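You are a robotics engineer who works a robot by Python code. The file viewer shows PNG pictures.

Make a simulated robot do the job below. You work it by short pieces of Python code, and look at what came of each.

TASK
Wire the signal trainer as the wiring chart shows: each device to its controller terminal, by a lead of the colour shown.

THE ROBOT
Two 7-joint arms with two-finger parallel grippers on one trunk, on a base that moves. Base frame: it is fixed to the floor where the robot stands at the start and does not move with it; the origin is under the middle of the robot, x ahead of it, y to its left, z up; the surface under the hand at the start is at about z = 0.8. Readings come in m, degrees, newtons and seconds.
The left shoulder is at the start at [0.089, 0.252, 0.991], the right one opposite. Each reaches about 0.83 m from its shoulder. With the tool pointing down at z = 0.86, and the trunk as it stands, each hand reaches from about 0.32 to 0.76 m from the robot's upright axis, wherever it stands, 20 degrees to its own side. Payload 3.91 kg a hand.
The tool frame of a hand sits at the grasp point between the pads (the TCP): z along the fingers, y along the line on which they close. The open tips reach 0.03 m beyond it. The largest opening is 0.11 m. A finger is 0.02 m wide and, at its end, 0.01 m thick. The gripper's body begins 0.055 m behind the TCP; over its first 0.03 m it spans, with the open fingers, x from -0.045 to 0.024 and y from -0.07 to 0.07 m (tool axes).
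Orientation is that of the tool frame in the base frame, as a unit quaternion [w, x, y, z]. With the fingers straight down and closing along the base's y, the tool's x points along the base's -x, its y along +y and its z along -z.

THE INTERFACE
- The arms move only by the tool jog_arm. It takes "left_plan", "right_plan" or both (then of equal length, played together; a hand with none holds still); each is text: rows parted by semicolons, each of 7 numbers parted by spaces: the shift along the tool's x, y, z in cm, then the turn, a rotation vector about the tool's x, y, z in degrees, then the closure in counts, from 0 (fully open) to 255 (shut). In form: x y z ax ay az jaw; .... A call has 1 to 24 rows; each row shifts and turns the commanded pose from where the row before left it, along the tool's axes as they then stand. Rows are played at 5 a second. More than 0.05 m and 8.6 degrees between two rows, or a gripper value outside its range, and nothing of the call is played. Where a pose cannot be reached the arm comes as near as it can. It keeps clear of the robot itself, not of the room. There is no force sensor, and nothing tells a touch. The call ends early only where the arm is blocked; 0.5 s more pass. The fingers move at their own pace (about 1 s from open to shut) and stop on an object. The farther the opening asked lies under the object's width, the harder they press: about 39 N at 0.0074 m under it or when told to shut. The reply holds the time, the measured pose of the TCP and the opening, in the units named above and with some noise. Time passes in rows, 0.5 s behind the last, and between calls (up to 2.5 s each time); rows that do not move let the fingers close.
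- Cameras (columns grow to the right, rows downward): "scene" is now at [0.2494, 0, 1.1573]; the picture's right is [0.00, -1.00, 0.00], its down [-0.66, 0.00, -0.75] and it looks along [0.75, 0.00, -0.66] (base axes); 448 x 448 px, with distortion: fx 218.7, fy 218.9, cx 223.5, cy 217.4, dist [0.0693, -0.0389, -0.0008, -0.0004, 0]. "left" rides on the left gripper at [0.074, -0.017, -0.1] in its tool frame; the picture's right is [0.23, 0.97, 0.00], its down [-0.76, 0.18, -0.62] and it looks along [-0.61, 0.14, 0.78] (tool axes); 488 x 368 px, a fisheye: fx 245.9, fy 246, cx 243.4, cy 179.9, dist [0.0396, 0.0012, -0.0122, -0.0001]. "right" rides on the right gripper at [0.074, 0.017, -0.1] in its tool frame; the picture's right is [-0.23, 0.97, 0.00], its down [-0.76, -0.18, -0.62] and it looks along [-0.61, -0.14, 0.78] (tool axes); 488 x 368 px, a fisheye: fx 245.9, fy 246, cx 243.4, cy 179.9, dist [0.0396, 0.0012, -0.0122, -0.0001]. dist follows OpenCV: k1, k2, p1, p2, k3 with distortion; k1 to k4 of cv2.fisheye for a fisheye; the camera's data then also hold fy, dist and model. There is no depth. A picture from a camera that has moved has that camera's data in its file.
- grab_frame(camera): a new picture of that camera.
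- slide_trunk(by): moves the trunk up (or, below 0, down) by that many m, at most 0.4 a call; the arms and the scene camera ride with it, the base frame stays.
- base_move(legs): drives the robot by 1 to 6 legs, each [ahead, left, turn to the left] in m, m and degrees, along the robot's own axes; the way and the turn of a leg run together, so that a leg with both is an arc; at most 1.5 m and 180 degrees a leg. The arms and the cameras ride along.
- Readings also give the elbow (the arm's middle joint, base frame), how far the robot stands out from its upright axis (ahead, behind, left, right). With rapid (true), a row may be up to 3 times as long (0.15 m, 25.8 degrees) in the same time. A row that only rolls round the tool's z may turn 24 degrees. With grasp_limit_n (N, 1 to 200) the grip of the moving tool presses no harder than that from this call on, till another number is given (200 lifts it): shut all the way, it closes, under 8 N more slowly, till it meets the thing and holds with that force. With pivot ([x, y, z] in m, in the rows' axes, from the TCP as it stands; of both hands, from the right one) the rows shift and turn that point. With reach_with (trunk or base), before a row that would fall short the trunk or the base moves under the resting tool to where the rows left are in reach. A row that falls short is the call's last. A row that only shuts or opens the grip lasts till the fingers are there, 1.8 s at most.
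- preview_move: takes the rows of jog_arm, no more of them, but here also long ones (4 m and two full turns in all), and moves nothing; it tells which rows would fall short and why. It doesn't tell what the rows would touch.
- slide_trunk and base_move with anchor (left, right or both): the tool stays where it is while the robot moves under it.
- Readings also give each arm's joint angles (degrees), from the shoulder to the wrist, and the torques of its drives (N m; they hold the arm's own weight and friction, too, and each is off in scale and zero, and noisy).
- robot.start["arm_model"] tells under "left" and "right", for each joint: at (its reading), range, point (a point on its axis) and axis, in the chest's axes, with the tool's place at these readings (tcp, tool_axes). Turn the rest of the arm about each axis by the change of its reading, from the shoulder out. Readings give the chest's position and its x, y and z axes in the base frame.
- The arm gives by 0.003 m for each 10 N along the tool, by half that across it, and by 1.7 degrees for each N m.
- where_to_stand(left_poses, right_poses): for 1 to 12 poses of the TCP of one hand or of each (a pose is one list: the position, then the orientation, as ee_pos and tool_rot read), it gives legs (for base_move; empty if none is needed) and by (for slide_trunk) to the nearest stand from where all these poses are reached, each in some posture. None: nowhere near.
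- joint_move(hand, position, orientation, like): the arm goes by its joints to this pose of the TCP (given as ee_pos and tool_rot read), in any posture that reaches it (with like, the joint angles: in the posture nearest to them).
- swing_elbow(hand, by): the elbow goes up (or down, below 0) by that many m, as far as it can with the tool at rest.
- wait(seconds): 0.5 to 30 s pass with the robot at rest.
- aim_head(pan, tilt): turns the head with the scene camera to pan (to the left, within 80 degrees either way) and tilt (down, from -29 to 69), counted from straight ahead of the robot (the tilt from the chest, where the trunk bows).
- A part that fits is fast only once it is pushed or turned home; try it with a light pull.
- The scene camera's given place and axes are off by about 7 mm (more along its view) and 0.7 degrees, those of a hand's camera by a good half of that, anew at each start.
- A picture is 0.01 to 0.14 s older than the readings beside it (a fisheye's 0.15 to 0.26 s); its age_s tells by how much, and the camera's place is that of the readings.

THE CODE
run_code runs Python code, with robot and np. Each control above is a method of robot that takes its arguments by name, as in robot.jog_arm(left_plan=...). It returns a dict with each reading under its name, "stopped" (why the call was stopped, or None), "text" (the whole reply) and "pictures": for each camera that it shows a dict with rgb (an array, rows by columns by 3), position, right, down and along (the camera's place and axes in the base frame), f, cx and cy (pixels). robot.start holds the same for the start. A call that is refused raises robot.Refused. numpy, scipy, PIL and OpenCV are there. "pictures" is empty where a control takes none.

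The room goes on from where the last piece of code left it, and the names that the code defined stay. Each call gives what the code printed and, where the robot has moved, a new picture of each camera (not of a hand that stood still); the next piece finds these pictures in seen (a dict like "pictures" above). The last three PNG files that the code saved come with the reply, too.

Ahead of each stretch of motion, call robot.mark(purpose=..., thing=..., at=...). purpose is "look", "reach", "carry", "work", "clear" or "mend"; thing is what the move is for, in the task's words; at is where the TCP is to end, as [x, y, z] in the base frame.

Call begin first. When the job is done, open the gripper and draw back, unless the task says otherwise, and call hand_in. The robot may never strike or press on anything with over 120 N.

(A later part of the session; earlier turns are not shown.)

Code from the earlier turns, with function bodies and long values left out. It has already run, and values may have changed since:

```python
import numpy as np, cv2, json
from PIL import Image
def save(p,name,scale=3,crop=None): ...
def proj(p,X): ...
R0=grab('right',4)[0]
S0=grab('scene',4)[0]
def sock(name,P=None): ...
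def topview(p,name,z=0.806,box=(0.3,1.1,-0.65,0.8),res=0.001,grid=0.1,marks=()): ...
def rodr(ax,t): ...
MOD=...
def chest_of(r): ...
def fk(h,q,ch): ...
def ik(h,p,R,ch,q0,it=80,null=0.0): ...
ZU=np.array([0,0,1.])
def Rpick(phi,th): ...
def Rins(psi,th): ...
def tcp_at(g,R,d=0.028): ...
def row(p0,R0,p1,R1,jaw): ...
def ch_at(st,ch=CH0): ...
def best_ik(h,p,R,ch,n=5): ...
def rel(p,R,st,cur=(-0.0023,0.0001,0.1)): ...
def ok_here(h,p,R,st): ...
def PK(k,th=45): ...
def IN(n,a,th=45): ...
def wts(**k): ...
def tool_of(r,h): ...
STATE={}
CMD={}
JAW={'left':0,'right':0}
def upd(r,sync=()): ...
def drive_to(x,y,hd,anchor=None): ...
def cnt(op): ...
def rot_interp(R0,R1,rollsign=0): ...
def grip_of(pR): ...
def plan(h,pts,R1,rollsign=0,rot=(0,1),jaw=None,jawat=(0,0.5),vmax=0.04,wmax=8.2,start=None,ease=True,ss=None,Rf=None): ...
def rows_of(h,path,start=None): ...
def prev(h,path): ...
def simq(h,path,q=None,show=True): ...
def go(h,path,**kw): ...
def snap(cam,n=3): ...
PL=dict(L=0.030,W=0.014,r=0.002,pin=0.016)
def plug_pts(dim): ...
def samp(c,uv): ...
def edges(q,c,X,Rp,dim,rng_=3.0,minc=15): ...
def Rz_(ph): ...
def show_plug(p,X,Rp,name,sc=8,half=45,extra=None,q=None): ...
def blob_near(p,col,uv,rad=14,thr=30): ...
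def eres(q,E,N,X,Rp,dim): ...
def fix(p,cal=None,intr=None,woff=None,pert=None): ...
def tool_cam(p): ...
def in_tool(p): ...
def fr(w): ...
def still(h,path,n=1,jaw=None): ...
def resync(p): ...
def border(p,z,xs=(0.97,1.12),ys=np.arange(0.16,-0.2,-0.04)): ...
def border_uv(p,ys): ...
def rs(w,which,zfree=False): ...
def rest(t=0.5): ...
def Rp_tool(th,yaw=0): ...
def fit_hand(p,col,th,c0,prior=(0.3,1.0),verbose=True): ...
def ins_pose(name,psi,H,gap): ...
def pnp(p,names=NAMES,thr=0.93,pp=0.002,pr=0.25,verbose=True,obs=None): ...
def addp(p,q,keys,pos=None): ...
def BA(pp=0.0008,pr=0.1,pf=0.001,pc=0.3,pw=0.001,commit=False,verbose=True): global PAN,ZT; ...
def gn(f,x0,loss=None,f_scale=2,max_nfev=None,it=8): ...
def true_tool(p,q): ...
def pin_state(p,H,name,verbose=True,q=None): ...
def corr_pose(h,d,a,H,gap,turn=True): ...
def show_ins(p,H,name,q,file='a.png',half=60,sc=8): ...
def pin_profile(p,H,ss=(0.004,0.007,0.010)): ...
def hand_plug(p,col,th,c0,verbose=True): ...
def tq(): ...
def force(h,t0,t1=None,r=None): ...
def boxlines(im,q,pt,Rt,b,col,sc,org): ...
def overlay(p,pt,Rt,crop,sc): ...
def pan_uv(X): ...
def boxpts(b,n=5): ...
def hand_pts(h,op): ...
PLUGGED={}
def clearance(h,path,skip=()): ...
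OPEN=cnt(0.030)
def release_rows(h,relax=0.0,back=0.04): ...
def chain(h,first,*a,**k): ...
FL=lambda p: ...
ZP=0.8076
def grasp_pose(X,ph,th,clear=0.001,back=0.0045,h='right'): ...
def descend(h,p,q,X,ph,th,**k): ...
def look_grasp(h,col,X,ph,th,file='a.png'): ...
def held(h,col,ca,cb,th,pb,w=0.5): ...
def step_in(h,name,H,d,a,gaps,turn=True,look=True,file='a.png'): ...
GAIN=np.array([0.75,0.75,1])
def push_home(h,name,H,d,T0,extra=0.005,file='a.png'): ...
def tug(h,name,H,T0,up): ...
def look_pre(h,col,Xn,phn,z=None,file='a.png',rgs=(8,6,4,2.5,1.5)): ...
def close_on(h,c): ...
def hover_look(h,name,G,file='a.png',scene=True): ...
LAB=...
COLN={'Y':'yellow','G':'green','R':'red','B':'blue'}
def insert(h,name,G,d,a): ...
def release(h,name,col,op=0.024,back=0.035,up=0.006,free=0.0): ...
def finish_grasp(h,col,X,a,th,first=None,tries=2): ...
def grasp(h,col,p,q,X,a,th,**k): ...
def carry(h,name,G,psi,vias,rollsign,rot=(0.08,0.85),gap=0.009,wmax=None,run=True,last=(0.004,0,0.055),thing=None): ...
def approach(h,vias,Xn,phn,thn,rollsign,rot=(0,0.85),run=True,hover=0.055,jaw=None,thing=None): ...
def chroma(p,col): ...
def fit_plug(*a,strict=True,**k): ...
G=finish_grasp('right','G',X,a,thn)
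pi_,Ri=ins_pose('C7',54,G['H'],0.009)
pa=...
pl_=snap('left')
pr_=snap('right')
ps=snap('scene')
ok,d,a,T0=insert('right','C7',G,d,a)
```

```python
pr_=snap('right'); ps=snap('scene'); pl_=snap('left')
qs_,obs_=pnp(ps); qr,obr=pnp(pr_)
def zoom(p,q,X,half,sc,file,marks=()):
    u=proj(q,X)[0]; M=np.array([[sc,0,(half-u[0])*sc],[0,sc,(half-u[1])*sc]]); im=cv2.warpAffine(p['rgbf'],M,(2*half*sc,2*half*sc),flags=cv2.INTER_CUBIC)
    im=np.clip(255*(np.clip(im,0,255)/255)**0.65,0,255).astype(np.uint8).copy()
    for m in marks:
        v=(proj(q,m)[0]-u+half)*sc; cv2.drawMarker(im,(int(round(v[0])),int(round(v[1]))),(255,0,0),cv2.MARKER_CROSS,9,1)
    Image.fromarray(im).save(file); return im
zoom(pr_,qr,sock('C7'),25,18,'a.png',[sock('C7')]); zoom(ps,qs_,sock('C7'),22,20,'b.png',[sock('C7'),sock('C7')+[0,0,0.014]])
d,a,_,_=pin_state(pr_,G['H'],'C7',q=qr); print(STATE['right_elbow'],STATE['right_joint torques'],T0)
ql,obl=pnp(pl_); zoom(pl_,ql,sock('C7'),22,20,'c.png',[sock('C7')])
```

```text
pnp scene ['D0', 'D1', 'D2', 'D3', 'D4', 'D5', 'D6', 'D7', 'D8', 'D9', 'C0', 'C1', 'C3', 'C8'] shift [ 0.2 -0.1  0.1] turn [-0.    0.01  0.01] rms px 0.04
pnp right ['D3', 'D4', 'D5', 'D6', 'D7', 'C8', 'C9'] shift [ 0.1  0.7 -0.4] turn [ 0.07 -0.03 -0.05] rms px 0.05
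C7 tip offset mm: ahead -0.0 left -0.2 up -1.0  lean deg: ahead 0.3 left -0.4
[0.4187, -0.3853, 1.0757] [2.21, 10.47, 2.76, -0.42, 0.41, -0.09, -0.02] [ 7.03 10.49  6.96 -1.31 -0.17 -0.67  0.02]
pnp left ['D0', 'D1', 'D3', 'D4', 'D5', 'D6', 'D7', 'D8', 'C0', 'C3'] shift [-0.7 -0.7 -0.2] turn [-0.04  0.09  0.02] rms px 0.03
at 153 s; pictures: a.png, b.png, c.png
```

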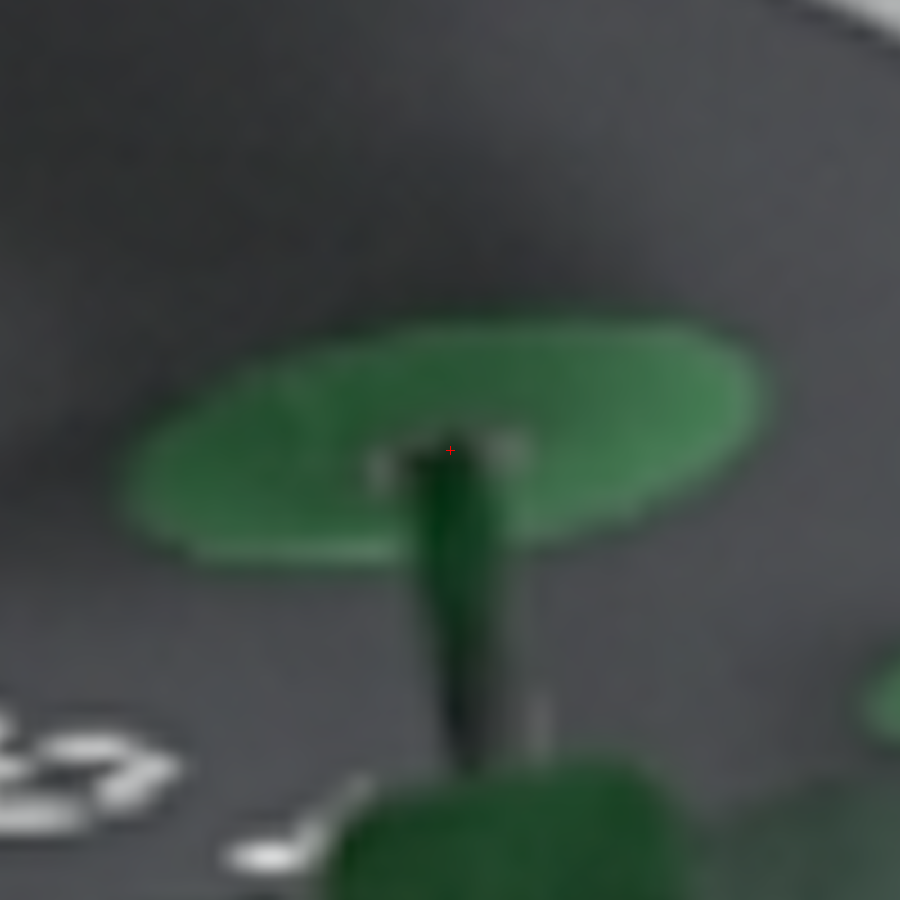

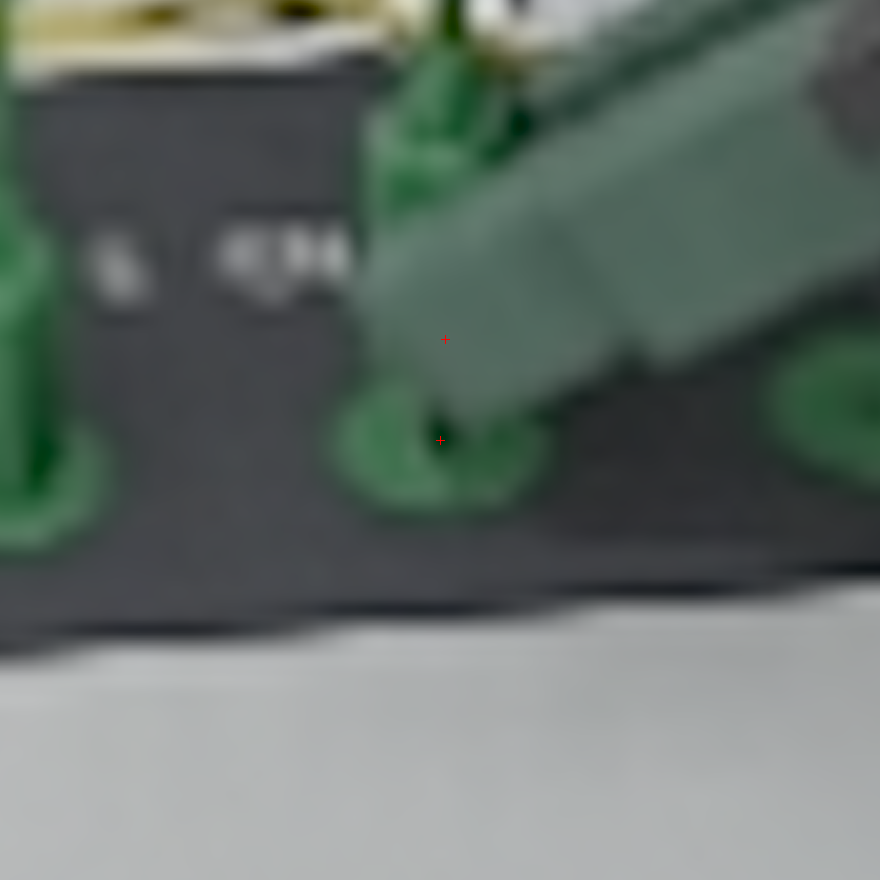

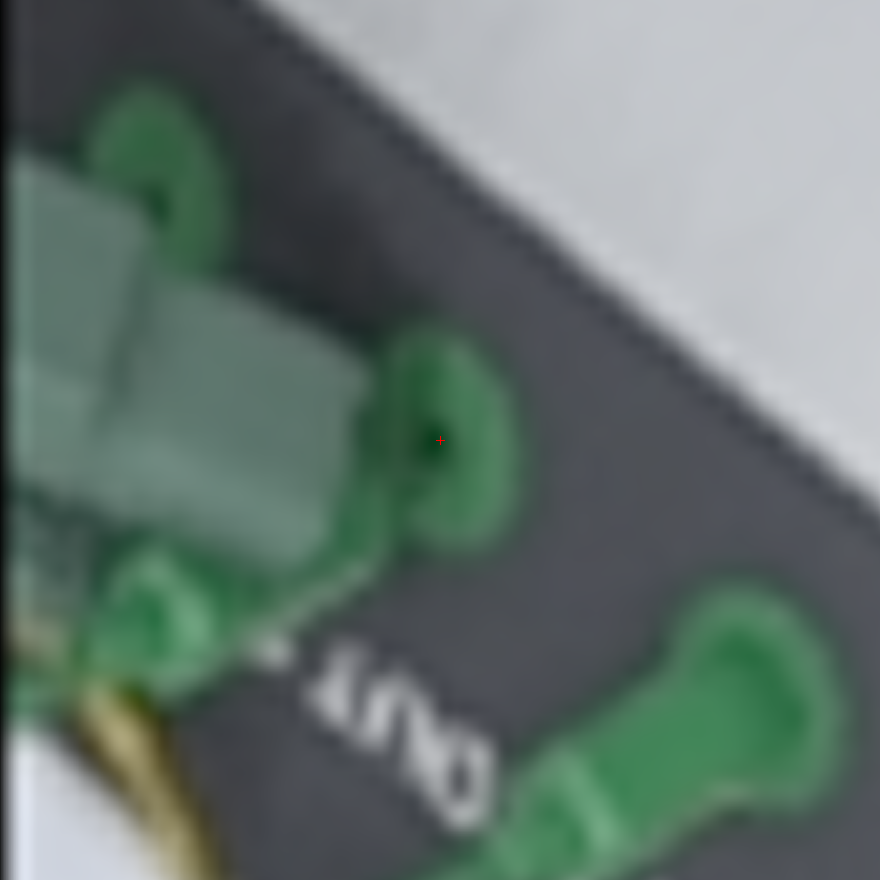

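```python
print((np.array(STATE['right_ee_pos'])-CMD['right'][0])*1e3)
def reray(h,G,p,dz):
    """move the in-hand estimate along the camera ray so that the tip rises by dz"""
    c,Rp=G['H']; tip=c+Rp[:,0]*(PL['L']/2+PL['pin']); cam=in_tool(p)['position']; u=(cam-tip)/np.linalg.norm(cam-tip); s=dz/(-u@Rp[:,0]); u[1]=0
    G['H']=(c+u*s,Rp); G['c0']=G['c0']+u*s; print('moved toward camera mm',round(s*1e3,2))
reray('right',G,pr_,0.001)
d,a,_,_=pin_state(pr_,G['H'],'C7',q=qr)
robot.mark(purpose='mend',thing='green plug missed OUT 2 by 2 mm',at=FL(CMD['right'][0]+[0.001,0.002,0.007]))
p0,R0_=CMD['right']; hd=np.array([np.cos(np.radians(54)),np.sin(np.radians(54)),0])
go('right',[(p0+ZU*0.0055,R0_,255),(p0+ZU*0.0068-d*[0.9,0.9,0],R0_,255)]); rest()
p=snap('right'); d,a,q,_=pin_state(p,G['H'],'C7'); zoom(p,q,sock('C7'),25,18,'a.png',[sock('C7')]); print(force('right',T0).round(1),(np.array(STATE['right_ee_pos'])-CMD['right'][0])*1e3)
```

```text
[-0.1701  2.0706  8.0054]
moved toward camera mm 2.73
C7 tip offset mm: ahead -2.5 left -0.2 up 0.0  lean deg: ahead 0.3 left -0.4
t 154.1 tcp [0.6092 0.0139 0.8967] err mm [-0.6  2.8  3. ] deg [ 0.2  0.1 -0.1] open 0.0114 q [28.9, 105.3, 8.2, 138.6, -103.4, 37.6, -146.0] stop None
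pnp right ['D3', 'D4', 'D5', 'D6', 'D7', 'C8', 'C9'] shift [ 0.4  0.8 -0.5] turn [ 0.04 -0.06 -0.11] rms px 0.03
C7 tip offset mm: ahead 0.0 left 0.4 up 1.6  lean deg: ahead -0.2 left -0.0
[ 0.7  1.1 -0.8] [-0.6808  2.7258  3.0054]
at 155 s; pictures: scene, a.png
```

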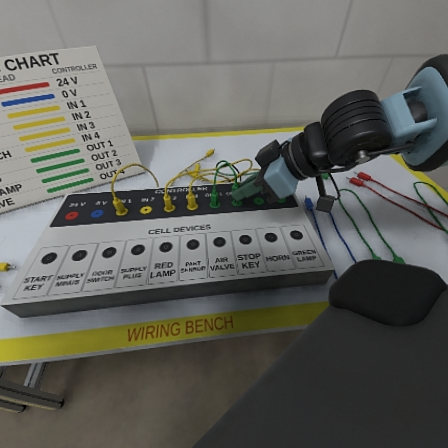

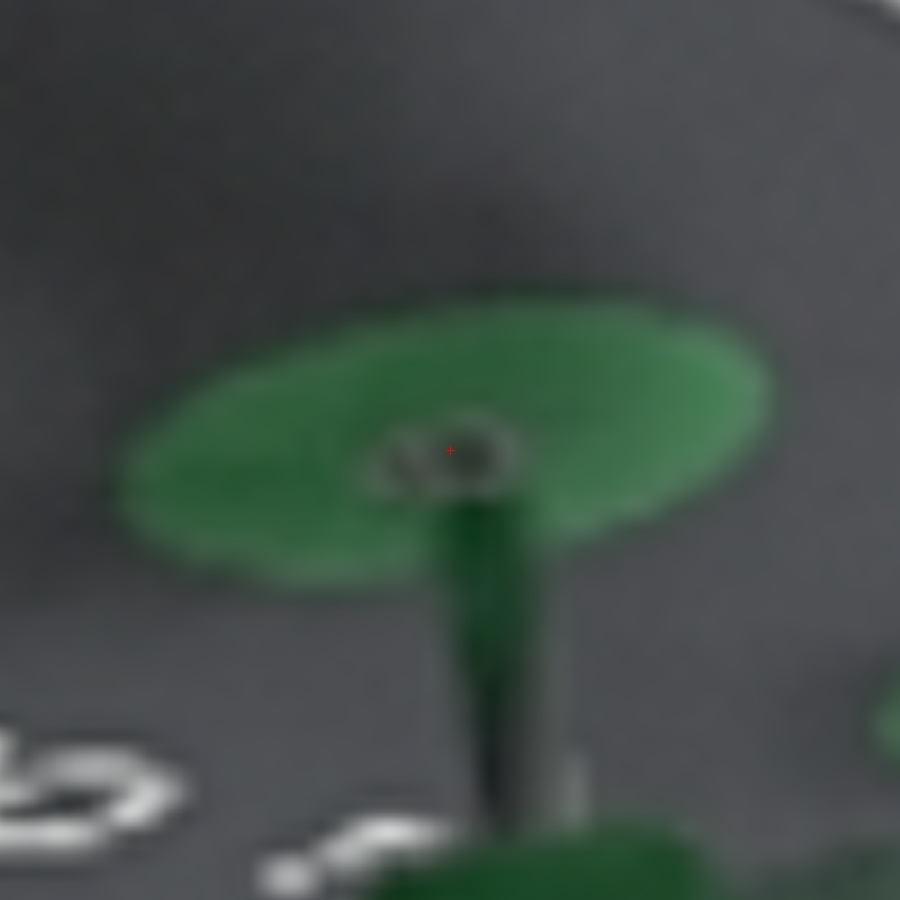

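```python
def insert2(h,name,G,d,a,extra=0.005):
    H=G['H']; T0=np.array(STATE[h+'_joint torques'])
    d,a,p=step_in(h,name,H,d*GAIN,a,[0.0008,-0.003,-0.0065] if d[2]>0.002 else [-0.003,-0.0065],turn=False); f=force(h,T0); print('force',f.round(1))
    if d[2]>-0.0032 or f[2]>9: print('NOT IN'); return False,d,a,T0,p
    d,pc=push_home(h,name,H,d,T0,extra=extra); ok=d[2]<-0.0128
    if ok: PLUGGED[name]=G['col']
    return ok,d,a,T0,pc
robot.mark(purpose='work',thing='push green plug into OUT 2',at=FL(CMD['right'][0]-ZU*0.016))
ok,d,a,T0,p=insert2('right','C7',G,d,a,extra=0.006); print(ok)
```

```text
t 155.3 tcp [0.6098 0.0129 0.895 ] err mm [-0.2  2.   9.4] deg [ 0.7 -0.8 -0.2] open 0.0114 q [29.5, 103.9, 7.3, 139.0, -105.5, 37.7, -145.6] stop None
pnp right ['D3', 'D4', 'D5', 'D6', 'D7', 'C8', 'C9'] shift [-0.3  1.2  0. ] turn [0.01 0.05 0.04] rms px 0.02
C7 tip offset mm: ahead 0.1 left 0.3 up 1.2  lean deg: ahead 0.9 left -0.4
force [-1.3 -3.5 16.4]
NOT IN
False
at 156 s; pictures: scene, a.png
```

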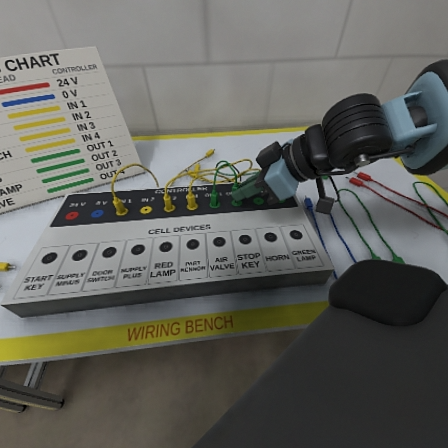

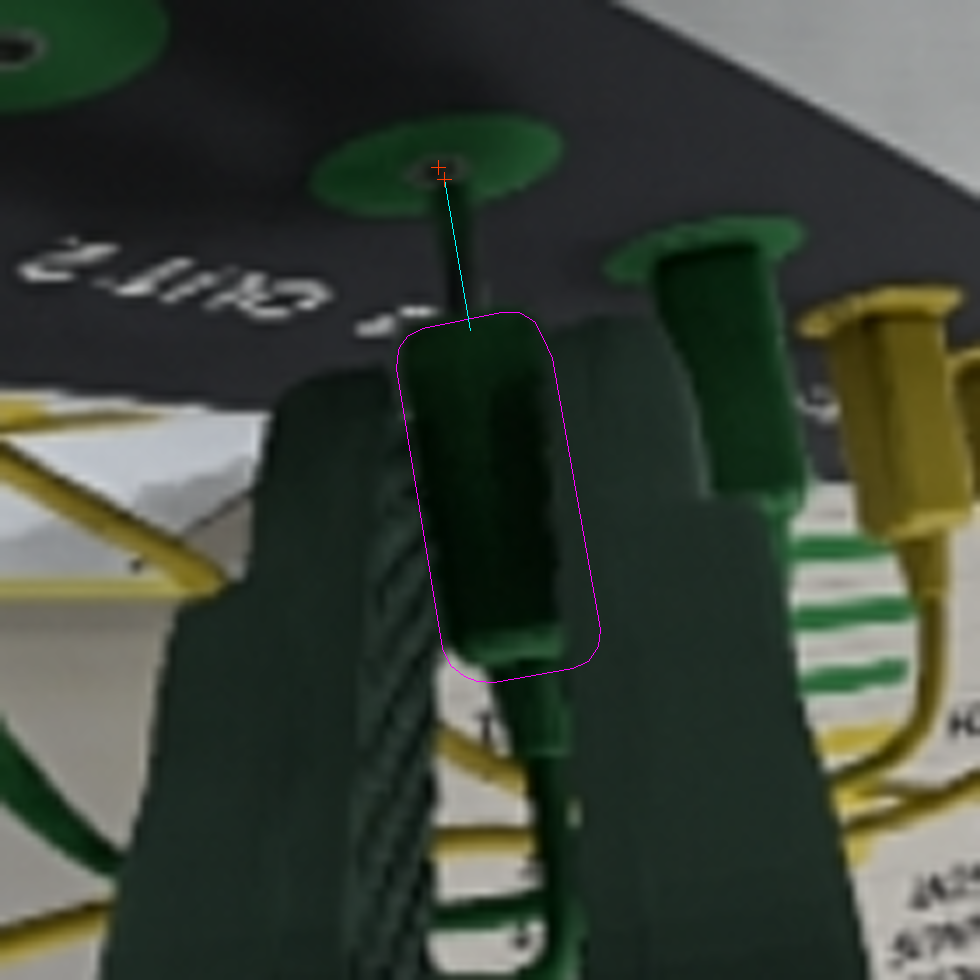

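```python
reray('right',G,p,-0.0012)
d,a,_,_=pin_state(p,G['H'],'C7')
robot.mark(purpose='mend',thing='green plug stands on the rim of OUT 2',at=FL(CMD['right'][0]+[-0.002,-0.003,0.008]))
p0,R0_=CMD['right']
go('right',[(p0+ZU*0.0075,R0_,255),(p0+ZU*0.0085-d*[0.9,0.9,0]-hd*0.0003,R0_,255)]); rest()
p=snap('right'); d,a,q,_=pin_state(p,G['H'],'C7'); zoom(p,q,sock('C7'),25,18,'a.png',[sock('C7')]); print(force('right',T0).round(1),(np.array(STATE['right_ee_pos'])-CMD['right'][0])*1e3)
```

```text
moved toward camera mm -3.28
pnp right ['D3', 'D4', 'D5', 'D6', 'D7', 'C8', 'C9'] shift [-0.3  1.2  0. ] turn [0.01 0.05 0.04] rms px 0.02
C7 tip offset mm: ahead 3.1 left 0.3 up 0.0  lean deg: ahead 0.9 left -0.4
t 156.4 tcp [0.6086 0.0088 0.8963] err mm [0.2 0.6 2.2] deg [ 0.   0.1 -0.3] open 0.0114 q [31.4, 104.1, 6.4, 139.0, -102.7, 38.9, -147.2] stop None
pnp right ['D3', 'D4', 'D5', 'D6', 'D7', 'C8', 'C9'] shift [0.7 0.3 0.4] turn [ 0.03 -0.07  0.02] rms px 0.03
C7 tip offset mm: ahead -0.6 left -0.1 up 1.1  lean deg: ahead -0.3 left -0.1
[-0.3 -0.4  0.2] [0.3327 0.6672 1.9036]
at 157 s; pictures: scene, a.png
```

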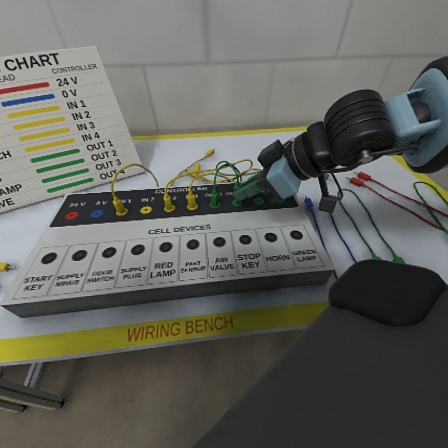

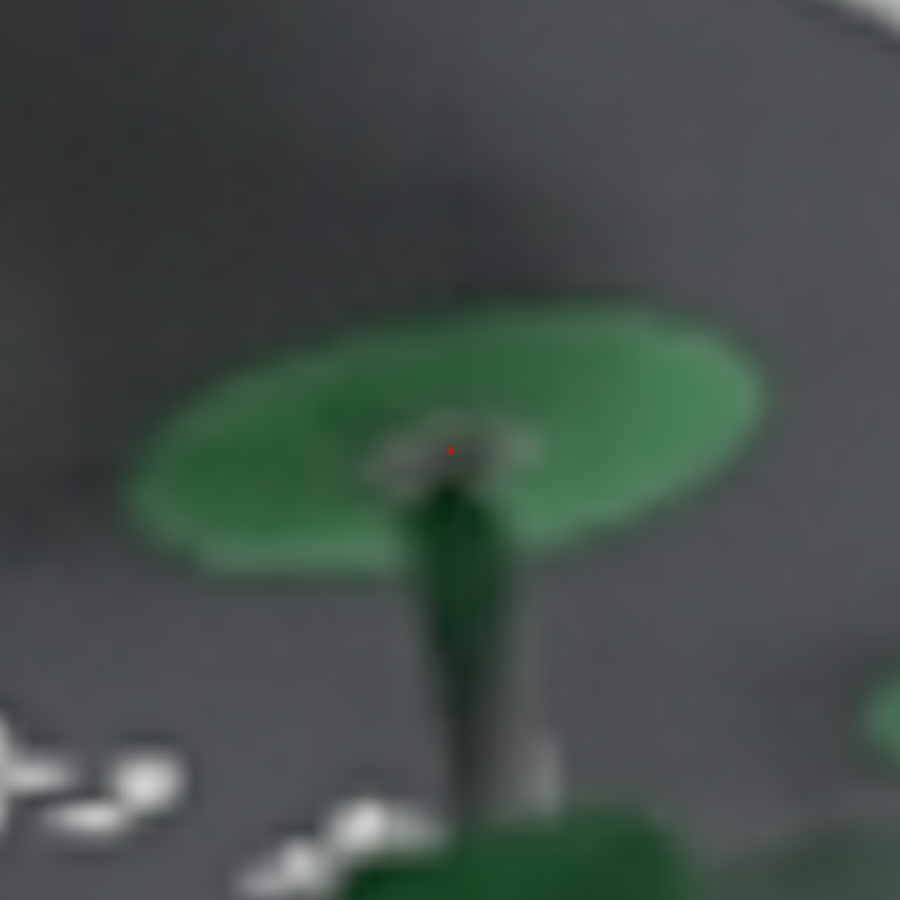

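```python
robot.mark(purpose='work',thing='push green plug into OUT 2',at=FL(CMD['right'][0]-ZU*0.016))
ok,d,a,T0,p=insert2('right','C7',G,d*[0,0,1],a,extra=0.006); print(ok)
```

```text
t 157.6 tcp [0.6079 0.0092 0.8917] err mm [-0.5  1.   5.2] deg [ 0.2  0.1 -0.1] open 0.0114 q [30.6, 103.5, 6.1, 139.0, -104.3, 38.4, -146.9] stop None
pnp right ['D3', 'D4', 'D5', 'D6', 'D7', 'C8', 'C9'] shift [-0.8  0.8  0.4] turn [ 0.05 -0.03 -0.06] rms px 0.03
C7 tip offset mm: ahead -0.6 left -0.0 up -4.5  lean deg: ahead -0.1 left 0.0
force [-2.  -0.9  3.8]
t 159.1 tcp [0.6075 0.0094 0.8821] err mm [-0.9  1.2 10.9] deg [ 0.5 -0.9 -0.3] open 0.0114 q [28.9, 102.1, 5.7, 139.6, -108.8, 38.0, -144.9] stop None
force [-1.4 -7.7 19.7]
pnp right ['D4', 'D5', 'D6', 'D7', 'C8', 'C9'] shift [1.  0.3 0. ] turn [ 0.17 -0.07  0.09] rms px 0.05
C7 tip offset mm: ahead -0.5 left -0.0 up -13.6  lean deg: ahead 0.7 left -0.5
True
at 160 s; pictures: scene, right, a.png
```

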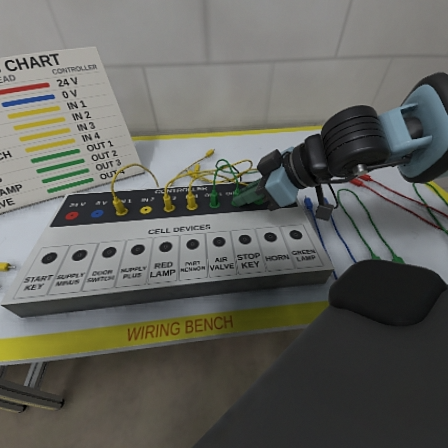

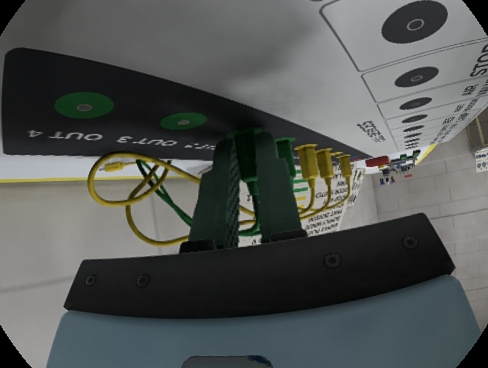

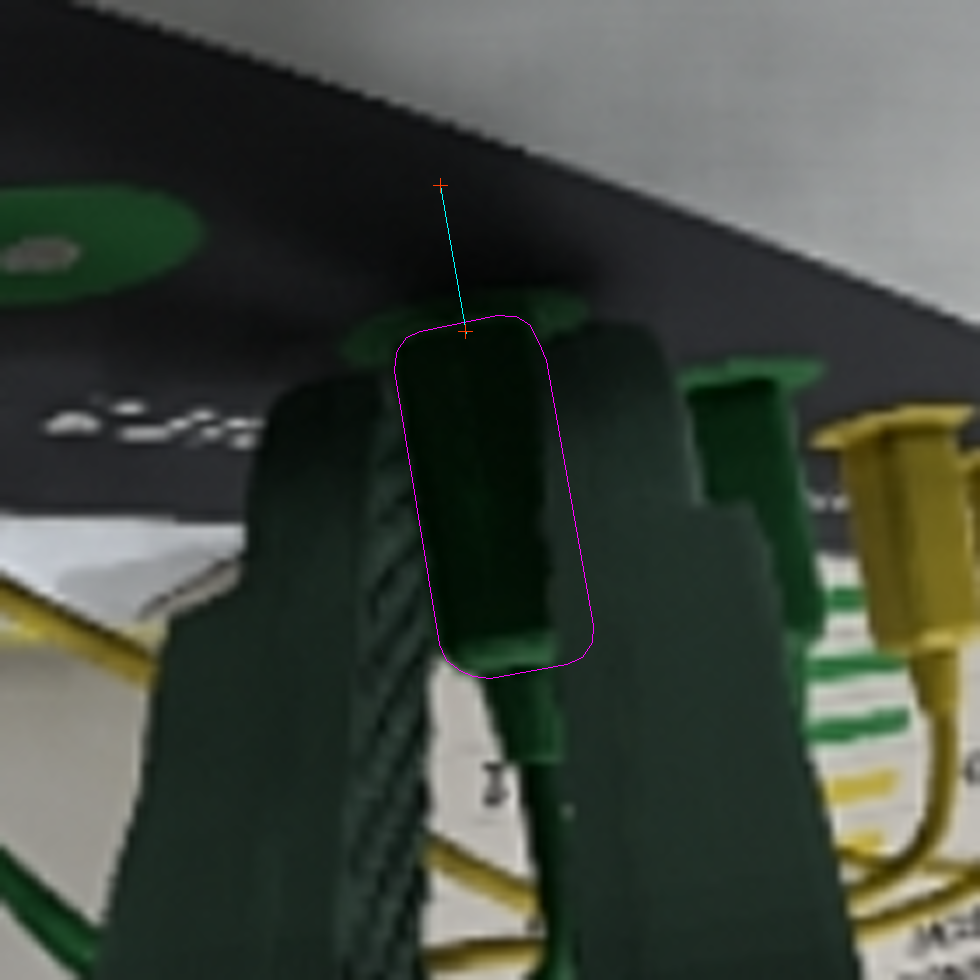

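```python
def release(h,name,col,op=0.024,back=0.035,up=0.006,free=0.0,side=(0,0,0),run=True):
    p,R=CMD[h]; ez=STATE[h+'_ee_pos'][2]-p[2]-free; p=p+ZU*np.clip(ez-0.001,0,0.008); j=cnt(op)
    rows=[(p,R,255),(p,R,j),(p-R[:,2]*back*0.4+ZU*up*0.3,R,j),(p-R[:,2]*back+ZU*up+np.array(side),R,j)]
    t=prev(h,rows)
    if not run or 'every row' not in t: return rows
    robot.mark(purpose='clear',thing='%s plug in %s'%(COLN[col],LAB[name]),at=FL(rows[-1][0])); go(h,rows)
    e=np.array(STATE[h+'_ee_pos'])-CMD[h][0]
    if np.linalg.norm(e)>0.006: CMD[h]=(np.array(STATE[h+'_ee_pos']),CMD[h][1])
r_=release('right','C7','G',back=0.028,up=0.012,free=0.002,side=(0.004,-0.004,0),run=False); print(simq('right',r_))
```

```text
preview 4 rows: every row is in reach
   3 [  47.  112.  -11.  140.  -94.   31. -154.] 0.0 elbow [ 0.38 -0.39  1.12]
(array([  47.4059,  112.3182,  -10.9337,  139.7036,  -93.9814,   30.8297, -153.6336]), np.float64(3.411816358118918e-06))
at 160 s; pictures: scene
```

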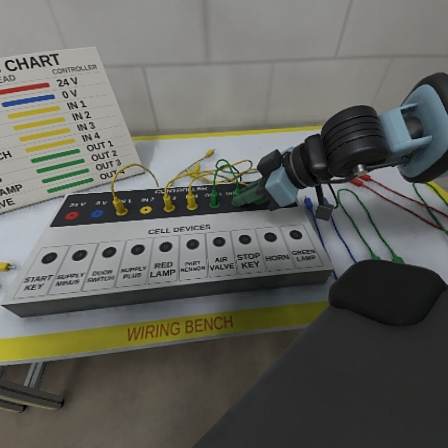

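```python
release('right','C7','G',back=0.028,up=0.012,free=0.002,side=(0.004,-0.004,0)); rest()
ps=snap('scene'); save(ps,'s.png',3,(200,100,448,300)) if False else save(ps,'s.png',2)
topview(ps,'t.png',box=(0.33,1.02,-0.55,0.2),res=0.0008,grid=0.1);
pr_=snap('right'); save(pr_,'r.png',2)
```

```text
preview 4 rows: every row is in reach
t 161.1 tcp [ 0.5994 -0.0112  0.911 ] err mm [-1.1  0.8  0.4] deg [ 0.2  0.1 -0.3] open 0.0245 q [52.4, 105.9, -11.5, 140.1, -94.8, 38.4, -154.0] stop None
at 162 s; pictures: scene, right, s.png, t.png, r.png
```

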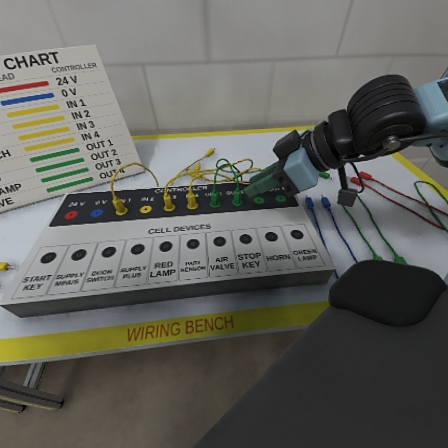

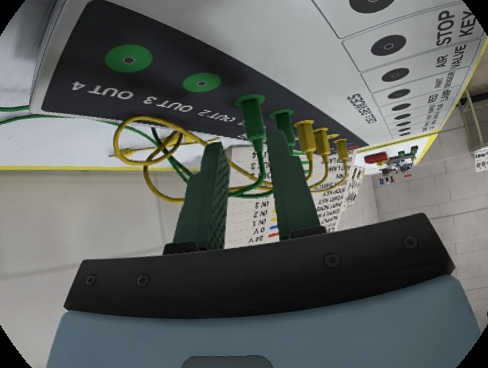

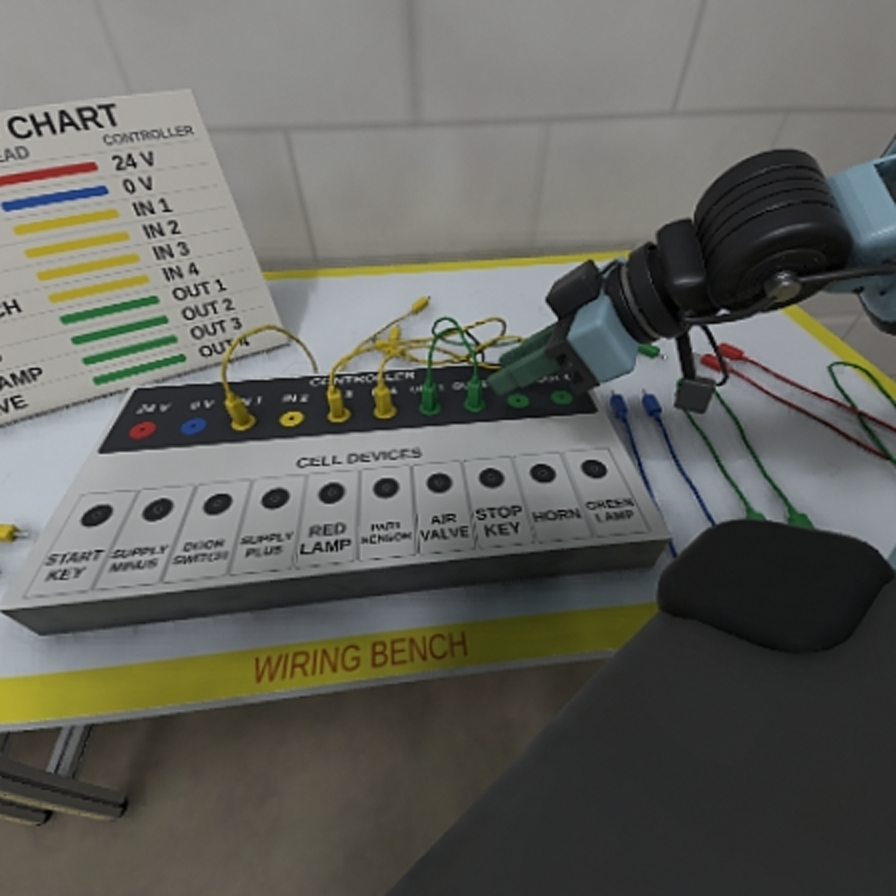

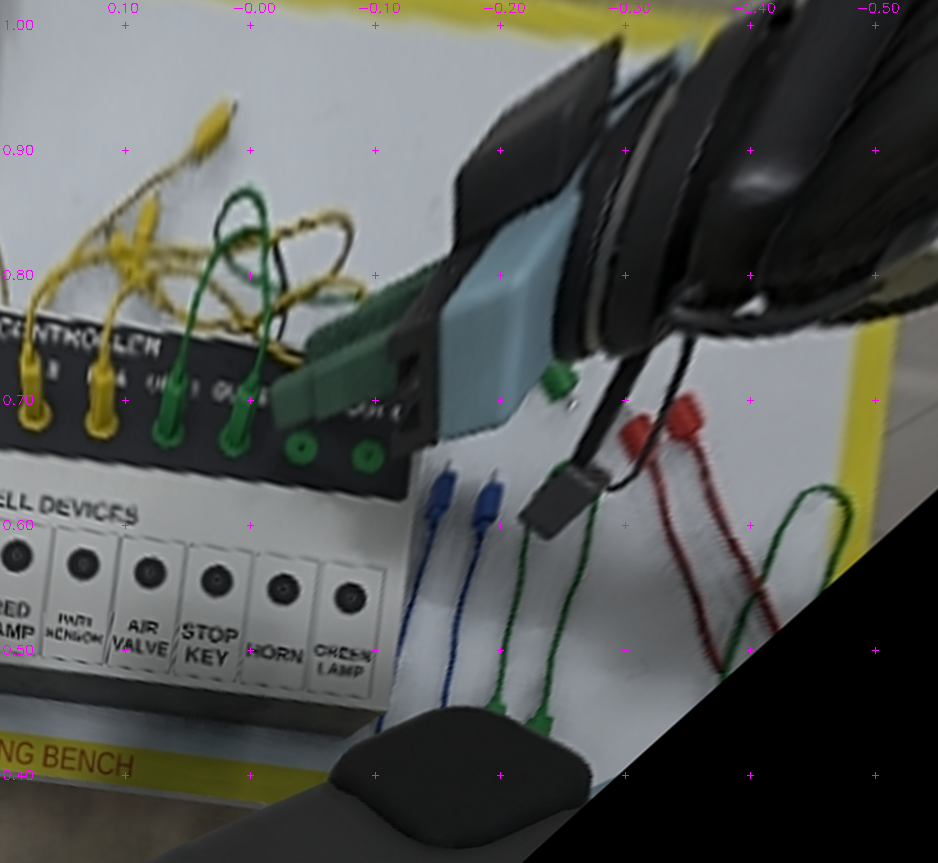

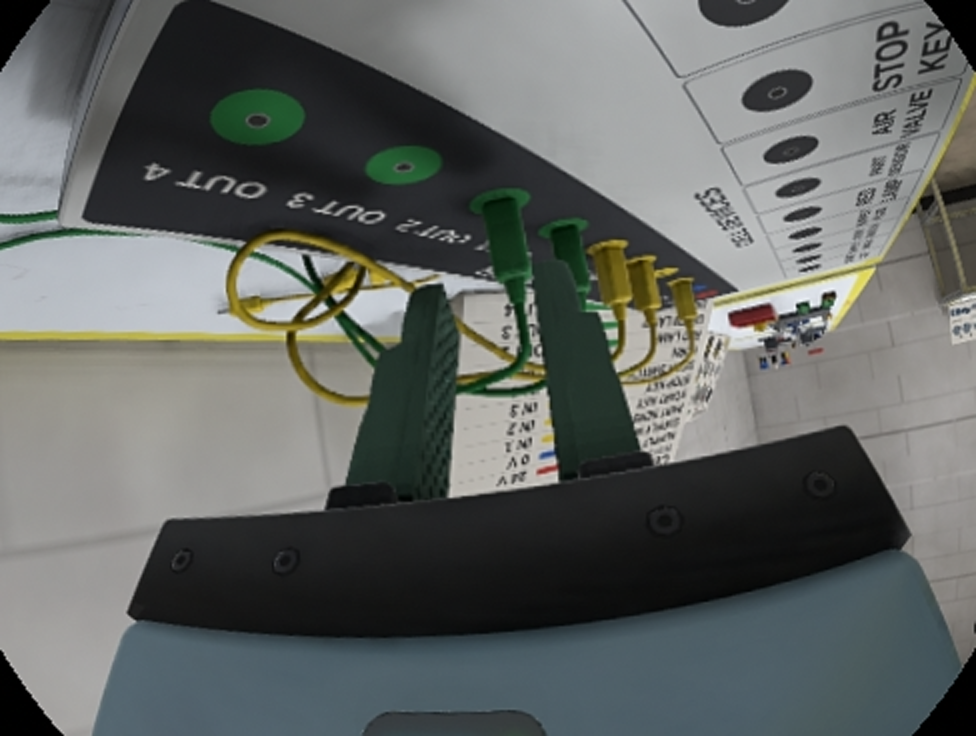

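```python
for nm in ['R0','R1','R2','S0','S1','S2','Ra','Rh','Sb','Sc']:
    p=globals().get(nm)
    if isinstance(p,dict) and 'position' in p: print(nm,p.get('cam'),np.round(p['position'],3),np.round(proj(p,[0.5,-0.4,0.805])[0]))
```

```text
R0 right [ 0.297 -0.204  1.222] [171. 145.]
R1 right [0.418 0.022 1.222] [28. 48.]
R2 right [0.589 0.117 1.177] [ 92. 191.]
S0 scene [0.249 0.    1.157] [437. 270.]
S1 scene [0.241 0.038 1.158] [458. 325.]
S2 scene [0.292 0.133 1.15 ] [445. 220.]
Ra right [ 0.954 -0.246  1.009] [509. 377.]
Rh right [0.469 0.065 0.911] [-77. 160.]
Sb scene [0.29  0.132 1.156] [443. 221.]
Sc scene [0.291 0.132 1.152] [445. 220.]
at 162 s; pictures: none, as the robot has not moved
```

```python
topview(R0,'t.png',z=0.804,box=(0.33,0.75,-0.55,-0.08),res=0.0005,grid=0.1); topview(S0,'u.png',z=0.804,box=(0.33,0.75,-0.55,-0.08),res=0.0005,grid=0.1);
```

```text
at 162 s; pictures: t.png, u.png
```

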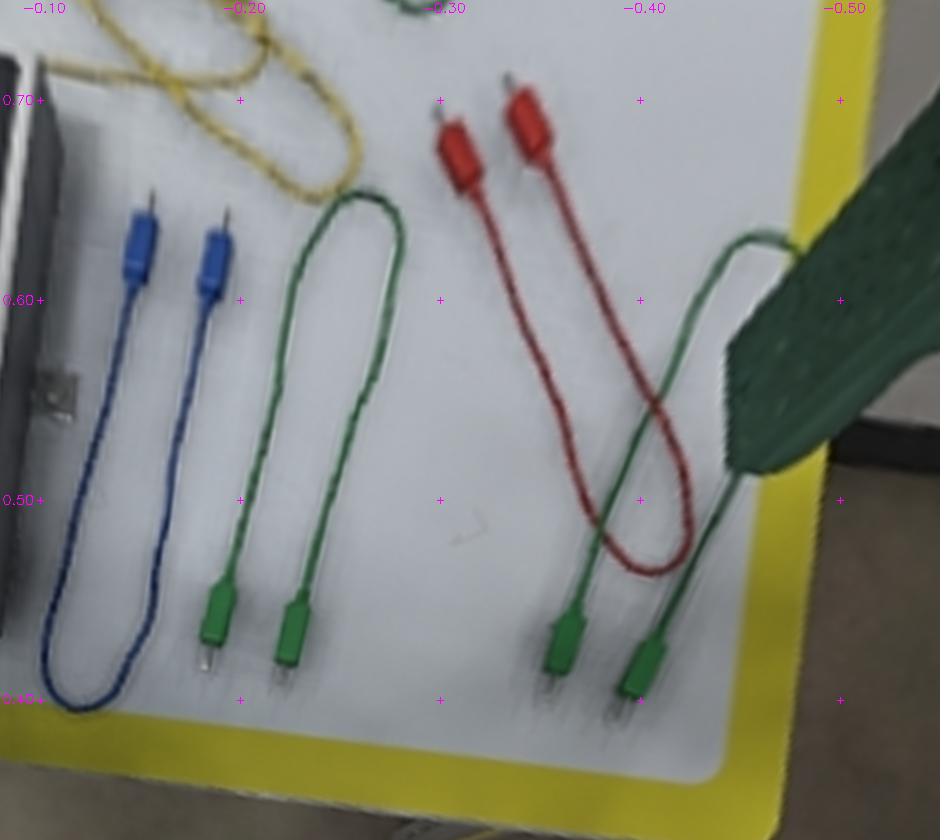

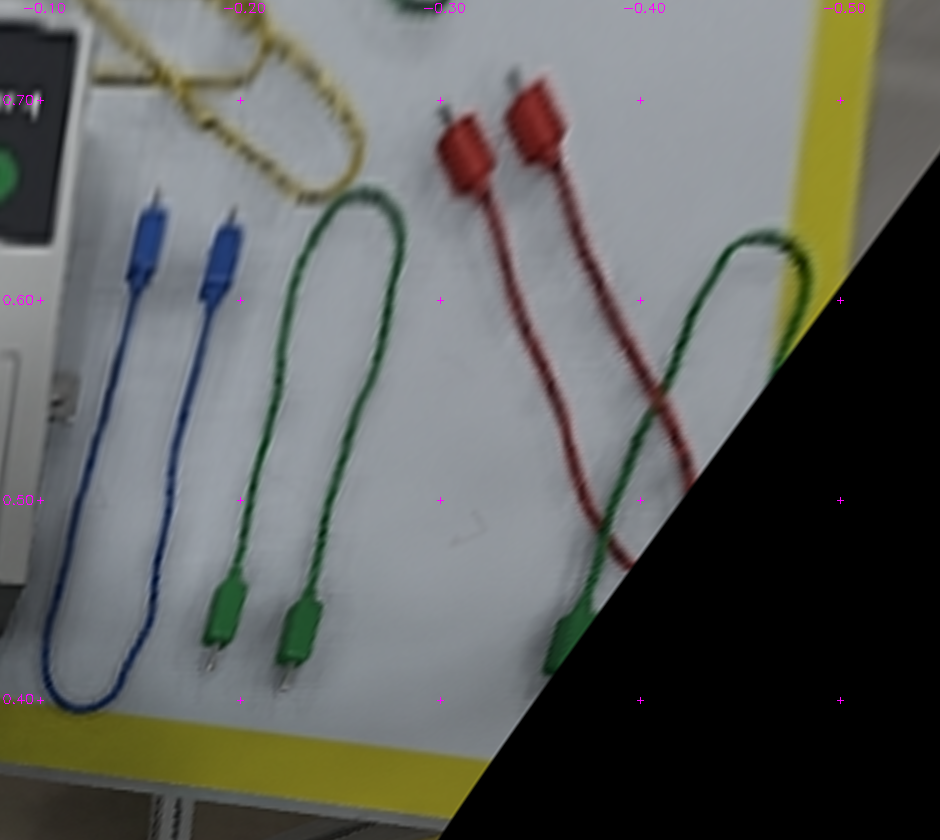

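```python
def wr(g,R): return np.array(g)-R[:,2]*0.218
def pk(x,y,ph,th=47,z=None): R=Rpick(ph,th); return (tcp_at([x,y,ZP if z is None else z],R),R)
def ins(n,psi,th=47,dz=0.016): R=Rins(psi,th); return (tcp_at(sock(n)+[0,0,dz],R),R)
OPS={'right':{'Ba':pk(.623,-.150,-13),'Bb':pk(.615,-.188,-14),'Rb':pk(.686,-.344,26),'G1':pk(.443,-.19,165),'G2':pk(.429,-.362,161),'G3a':pk(.72,-.245,-130,60),'G4a':pk(.82,-.16,-50,55),'Y3':pk(.812,.101,28),'Y4':pk(.84,.083,-20),
 'C0/40':ins('C0',40),'C0/10':ins('C0',10),'C1/8':ins('C1',8),'C8/10':ins('C8',10),'C9/10':ins('C9',10),'D2':ins('D2',5,55),'D4':ins('D4',0,55),'D6':ins('D6',-5,55),'D7':ins('D7',-5,55),'D8':ins('D8',-5,55),'D9':ins('D9',-15,50)},
 'left':{'Y1':pk(.60,.48,-105),'C3':ins('C3',-7),'D0':ins('D0',-7,55),'D1':ins('D1',-7,60),'D3':ins('D3',-7,60),'D5':ins('D5',-7,55),'D7':ins('D7',-15,55),'pb':pk(.565,.035,-100,60,.856),'pr':pk(.52,.10,-110,60,.856),'Y2b':pk(.915,.03,-45)}}
def table(st):
    ch=ch_at(st); print('stand',st)
    for h in OPS:
        S_=ch[0]+ch[1]@MOD[h]['point'][1] if 'point' in MOD[h] else None; o=[]
        for k,(p,R) in OPS[h].items():
            (ok,mg),q,P=best_ik(h,p,R,ch,4); o.append('%s:%s(e%.0f)'%(k,'%.0f'%mg if ok else 'X%.0f'%(-mg*1e3),q[3]))
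        print(' ',h,np.round(P[1],2),' '.join(o))
print(MOD['right'].keys())
for st in [(0.049,-0.02,15),(0.03,0.01,15),(0.06,0.0,10)]: table(st)
```

```text
dict_keys(['at', 'rg', 'pt', 'ax', 'tcp', 'R'])
stand (0.049, -0.02, 15)
  right [ 0.2  -0.24  0.99] Ba:10(e134) Bb:6(e138) Rb:28(e116) G1:18(e117) G2:11(e112) G3a:6(e55) G4a:24(e67) Y3:42(e72) Y4:19(e38) C0/40:8(e54) C0/10:X124(e30) C1/8:1(e51) C8/10:13(e131) C9/10:7(e137) D2:4(e81) D4:14(e102) D6:13(e120) D7:12(e129) D8:6(e138) D9:4(e140)
  left [0.07 0.25 0.99] Y1:X35(e2) C3:34(e110) D0:18(e126) D1:12(e132) D3:6(e138) D5:9(e135) D7:13(e131) pb:34(e81) pr:31(e91) Y2b:X130(e22)
stand (0.03, 0.01, 15)
  right [ 0.18 -0.21  0.99] Ba:11(e133) Bb:8(e136) Rb:35(e109) G1:14(e112) G2:3(e105) G3a:5(e47) G4a:26(e63) Y3:45(e71) Y4:23(e39) C0/40:14(e60) C0/10:X41(e37) C1/8:8(e58) C8/10:13(e131) C9/10:8(e136) D2:10(e87) D4:18(e107) D6:14(e124) D7:11(e133) D8:3(e141) D9:1(e143)
  left [0.05 0.28 0.99] Y1:X36(e22) C3:39(e105) D0:20(e124) D1:14(e130) D3:11(e133) D5:15(e129) D7:20(e124) pb:28(e72) pr:30(e84) Y2b:X164(e22)
stand (0.06, 0.0, 10)
  right [ 0.19 -0.23  0.99] Ba:11(e133) Bb:7(e137) Rb:31(e113) G1:17(e115) G2:8(e110) G3a:6(e52) G4a:25(e65) Y3:39(e71) Y4:14(e36) C0/40:5(e54) C0/10:X143(e35) C1/8:X21(e52) C8/10:14(e130) C9/10:8(e136) D2:1(e82) D4:11(e103) D6:14(e121) D7:13(e130) D8:5(e139) D9:3(e141)
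  left [0.1  0.26 0.99] Y1:X10(e11) C3:27(e117) D0:10(e134) D1:4(e140) D3:X2(e144) D5:4(e140) D7:9(e135) pb:31(e89) pr:34(e99) Y2b:X98(e22)
at 162 s; pictures: none, as the robot has not moved
```

```python
Xn=np.array([0.615,-0.188,ZP]); pg,Rg=grasp_pose(Xn,-8,48); clearance('right',[(pg,Rg,OPEN)]); pg,Rg=grasp_pose(Xn,-14,48); clearance('right',[(pg,Rg,OPEN)])
for psi in (10,15,20,25):
    p,R=ins('C1',psi,48); print(psi,end=' '); clearance('right',[(p,R,cnt(0.024))])
robot.mark(purpose='reach',thing='blue lead',at=FL(pg))
r=drive_to(0.025,0.015,16); print(STATE['right_ee_pos'],STATE['left_ee_pos'],STATE['right_joint angles'])
rest(); ps=snap('scene'); save(ps,'s.png',2); topview(ps,'t.png',box=(0.33,1.02,-0.55,0.2),res=0.0008,grid=0.1);
```

```text
clear mm: finger-table 1@0, body-box 27@0, body-table 40@0
clear mm: finger-table 1@0, body-box 20@0, body-table 40@0
10 clear mm: finger-plug 6@0, finger-box 8@0, cam-box 30@0
15 clear mm: finger-plug 5@0, finger-box 8@0, cam-box 30@0
20 clear mm: finger-plug 3@0, finger-box 8@0, cam-box 30@0
25 clear mm: finger-plug 1@0, finger-box 8@0, cam-box 30@0, body-plug 43@0
base [0.0272, 0.0159, 15.9] None
[0.5412, -0.1596, 0.9122] [0.3907, 0.2454, 1.1094] [52.4, 105.9, -11.5, 140.1, -94.8, 38.4, -154.0]
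at 164 s; pictures: scene, right, left, s.png, t.png
```

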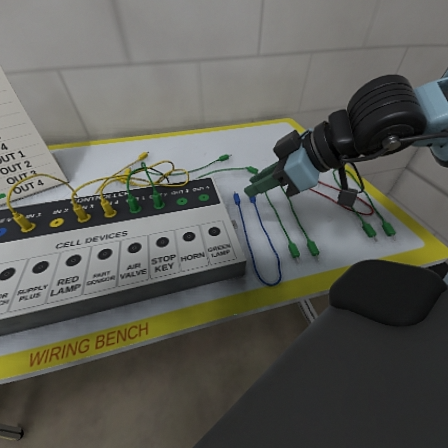

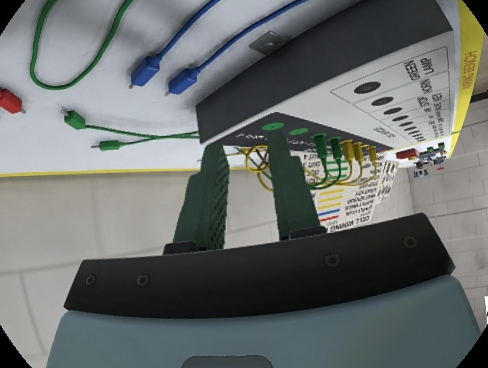

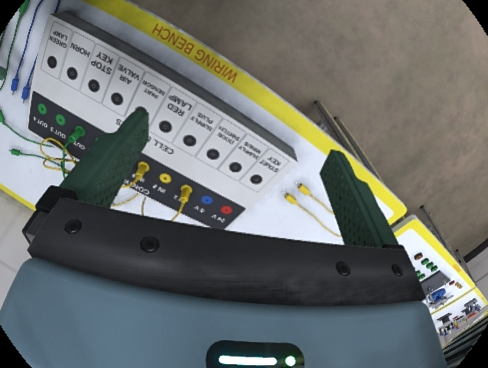

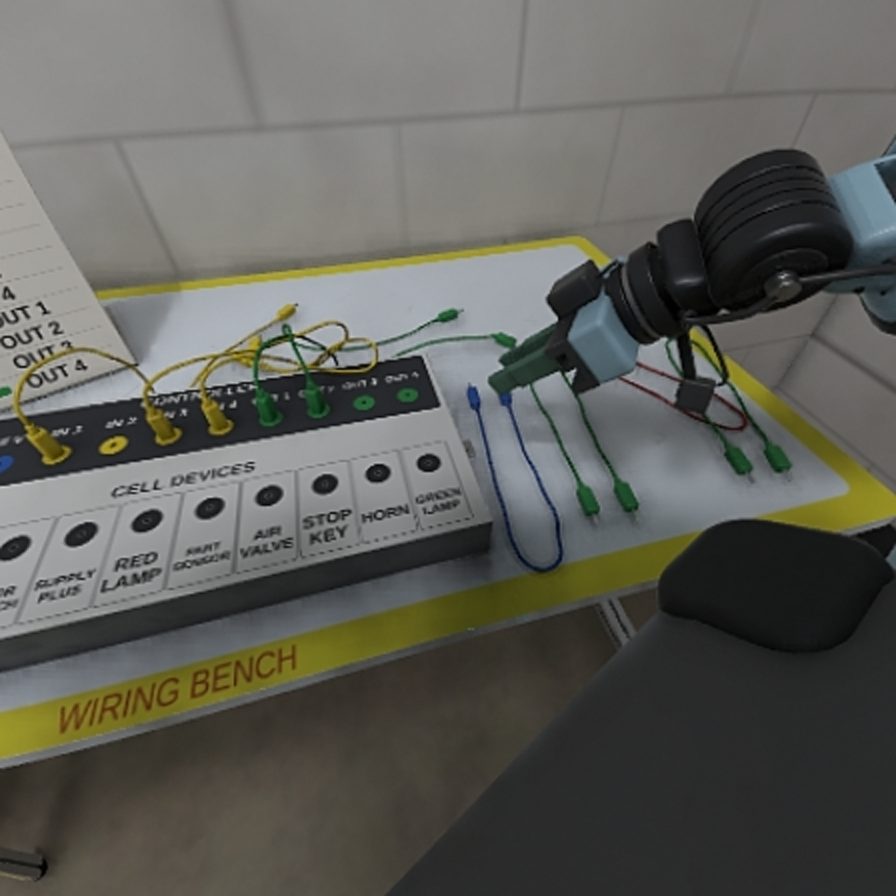

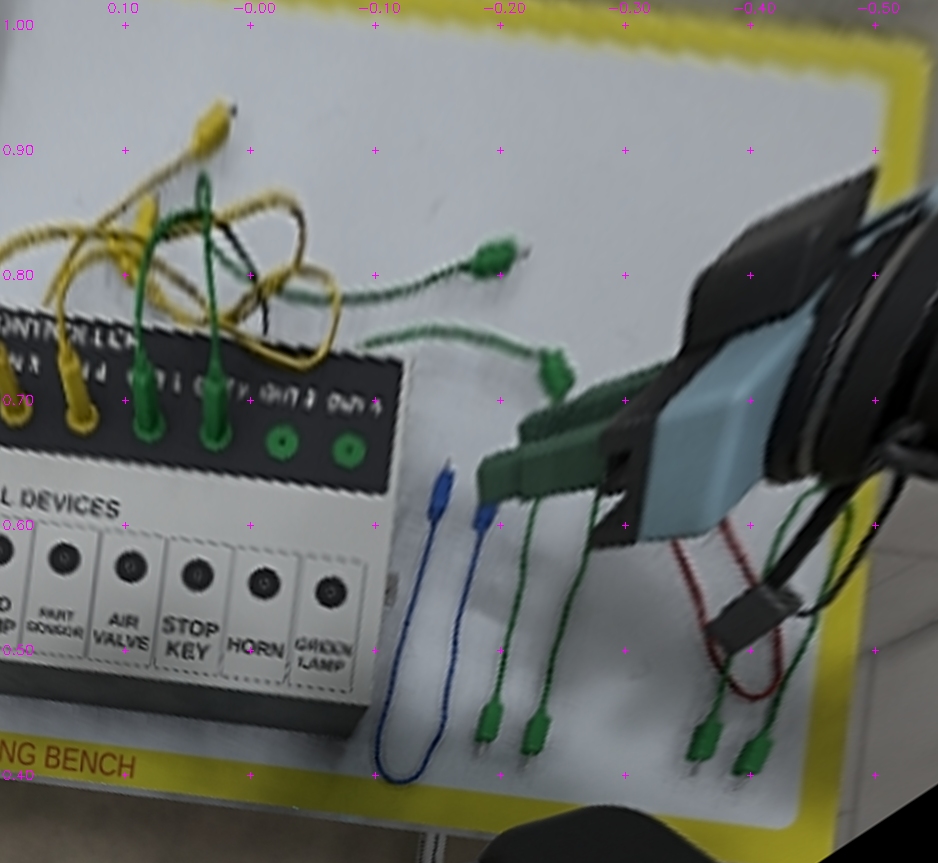

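```python
def go2(paths,**kw):
    n=max(len(v) for v in paths.values()); P={h:list(v)+[v[-1]]*(n-len(v)) for h,v in paths.items()}
    for i in range(0,n,24):
        r=robot.jog_arm(**{h+'_plan':rows_of(h,v[i:i+24]) for h,v in P.items()},**kw); upd(r); bad=False
        for h,v in P.items():
            e_=v[i:i+24][-1]; CMD[h]=(e_[0],e_[1]); JAW[h]=e_[2]; p,R=tool_of(r,h); e=p-e_[0]
            print(h,'t',r['t'],'tcp',p,'err mm',np.round(e*1000,1),'q',r[h+'_joint angles'],'stop',r['stopped'])
            if r['stopped'] or np.linalg.norm(e)>0.012: CMD[h]=(p,R); bad=True
        if bad: print(r['text']); raise RuntimeError('stopped')
    return r
p,q,X,a=look_pre('right','B',np.array([0.615,-0.188,ZP]),-14)
```

```text
pnp right ['D7', 'D8', 'D9'] shift [-0.2  0.5 -0.1] turn [-0.02  0.01 -0.08] rms px 0.02
plug [ 0.6139 -0.1896  0.8076] -12.8 rms 0.18 n 98 | free z [ 0.6139 -0.1896  0.8076] 0.18
at 164 s; pictures: a.png
```

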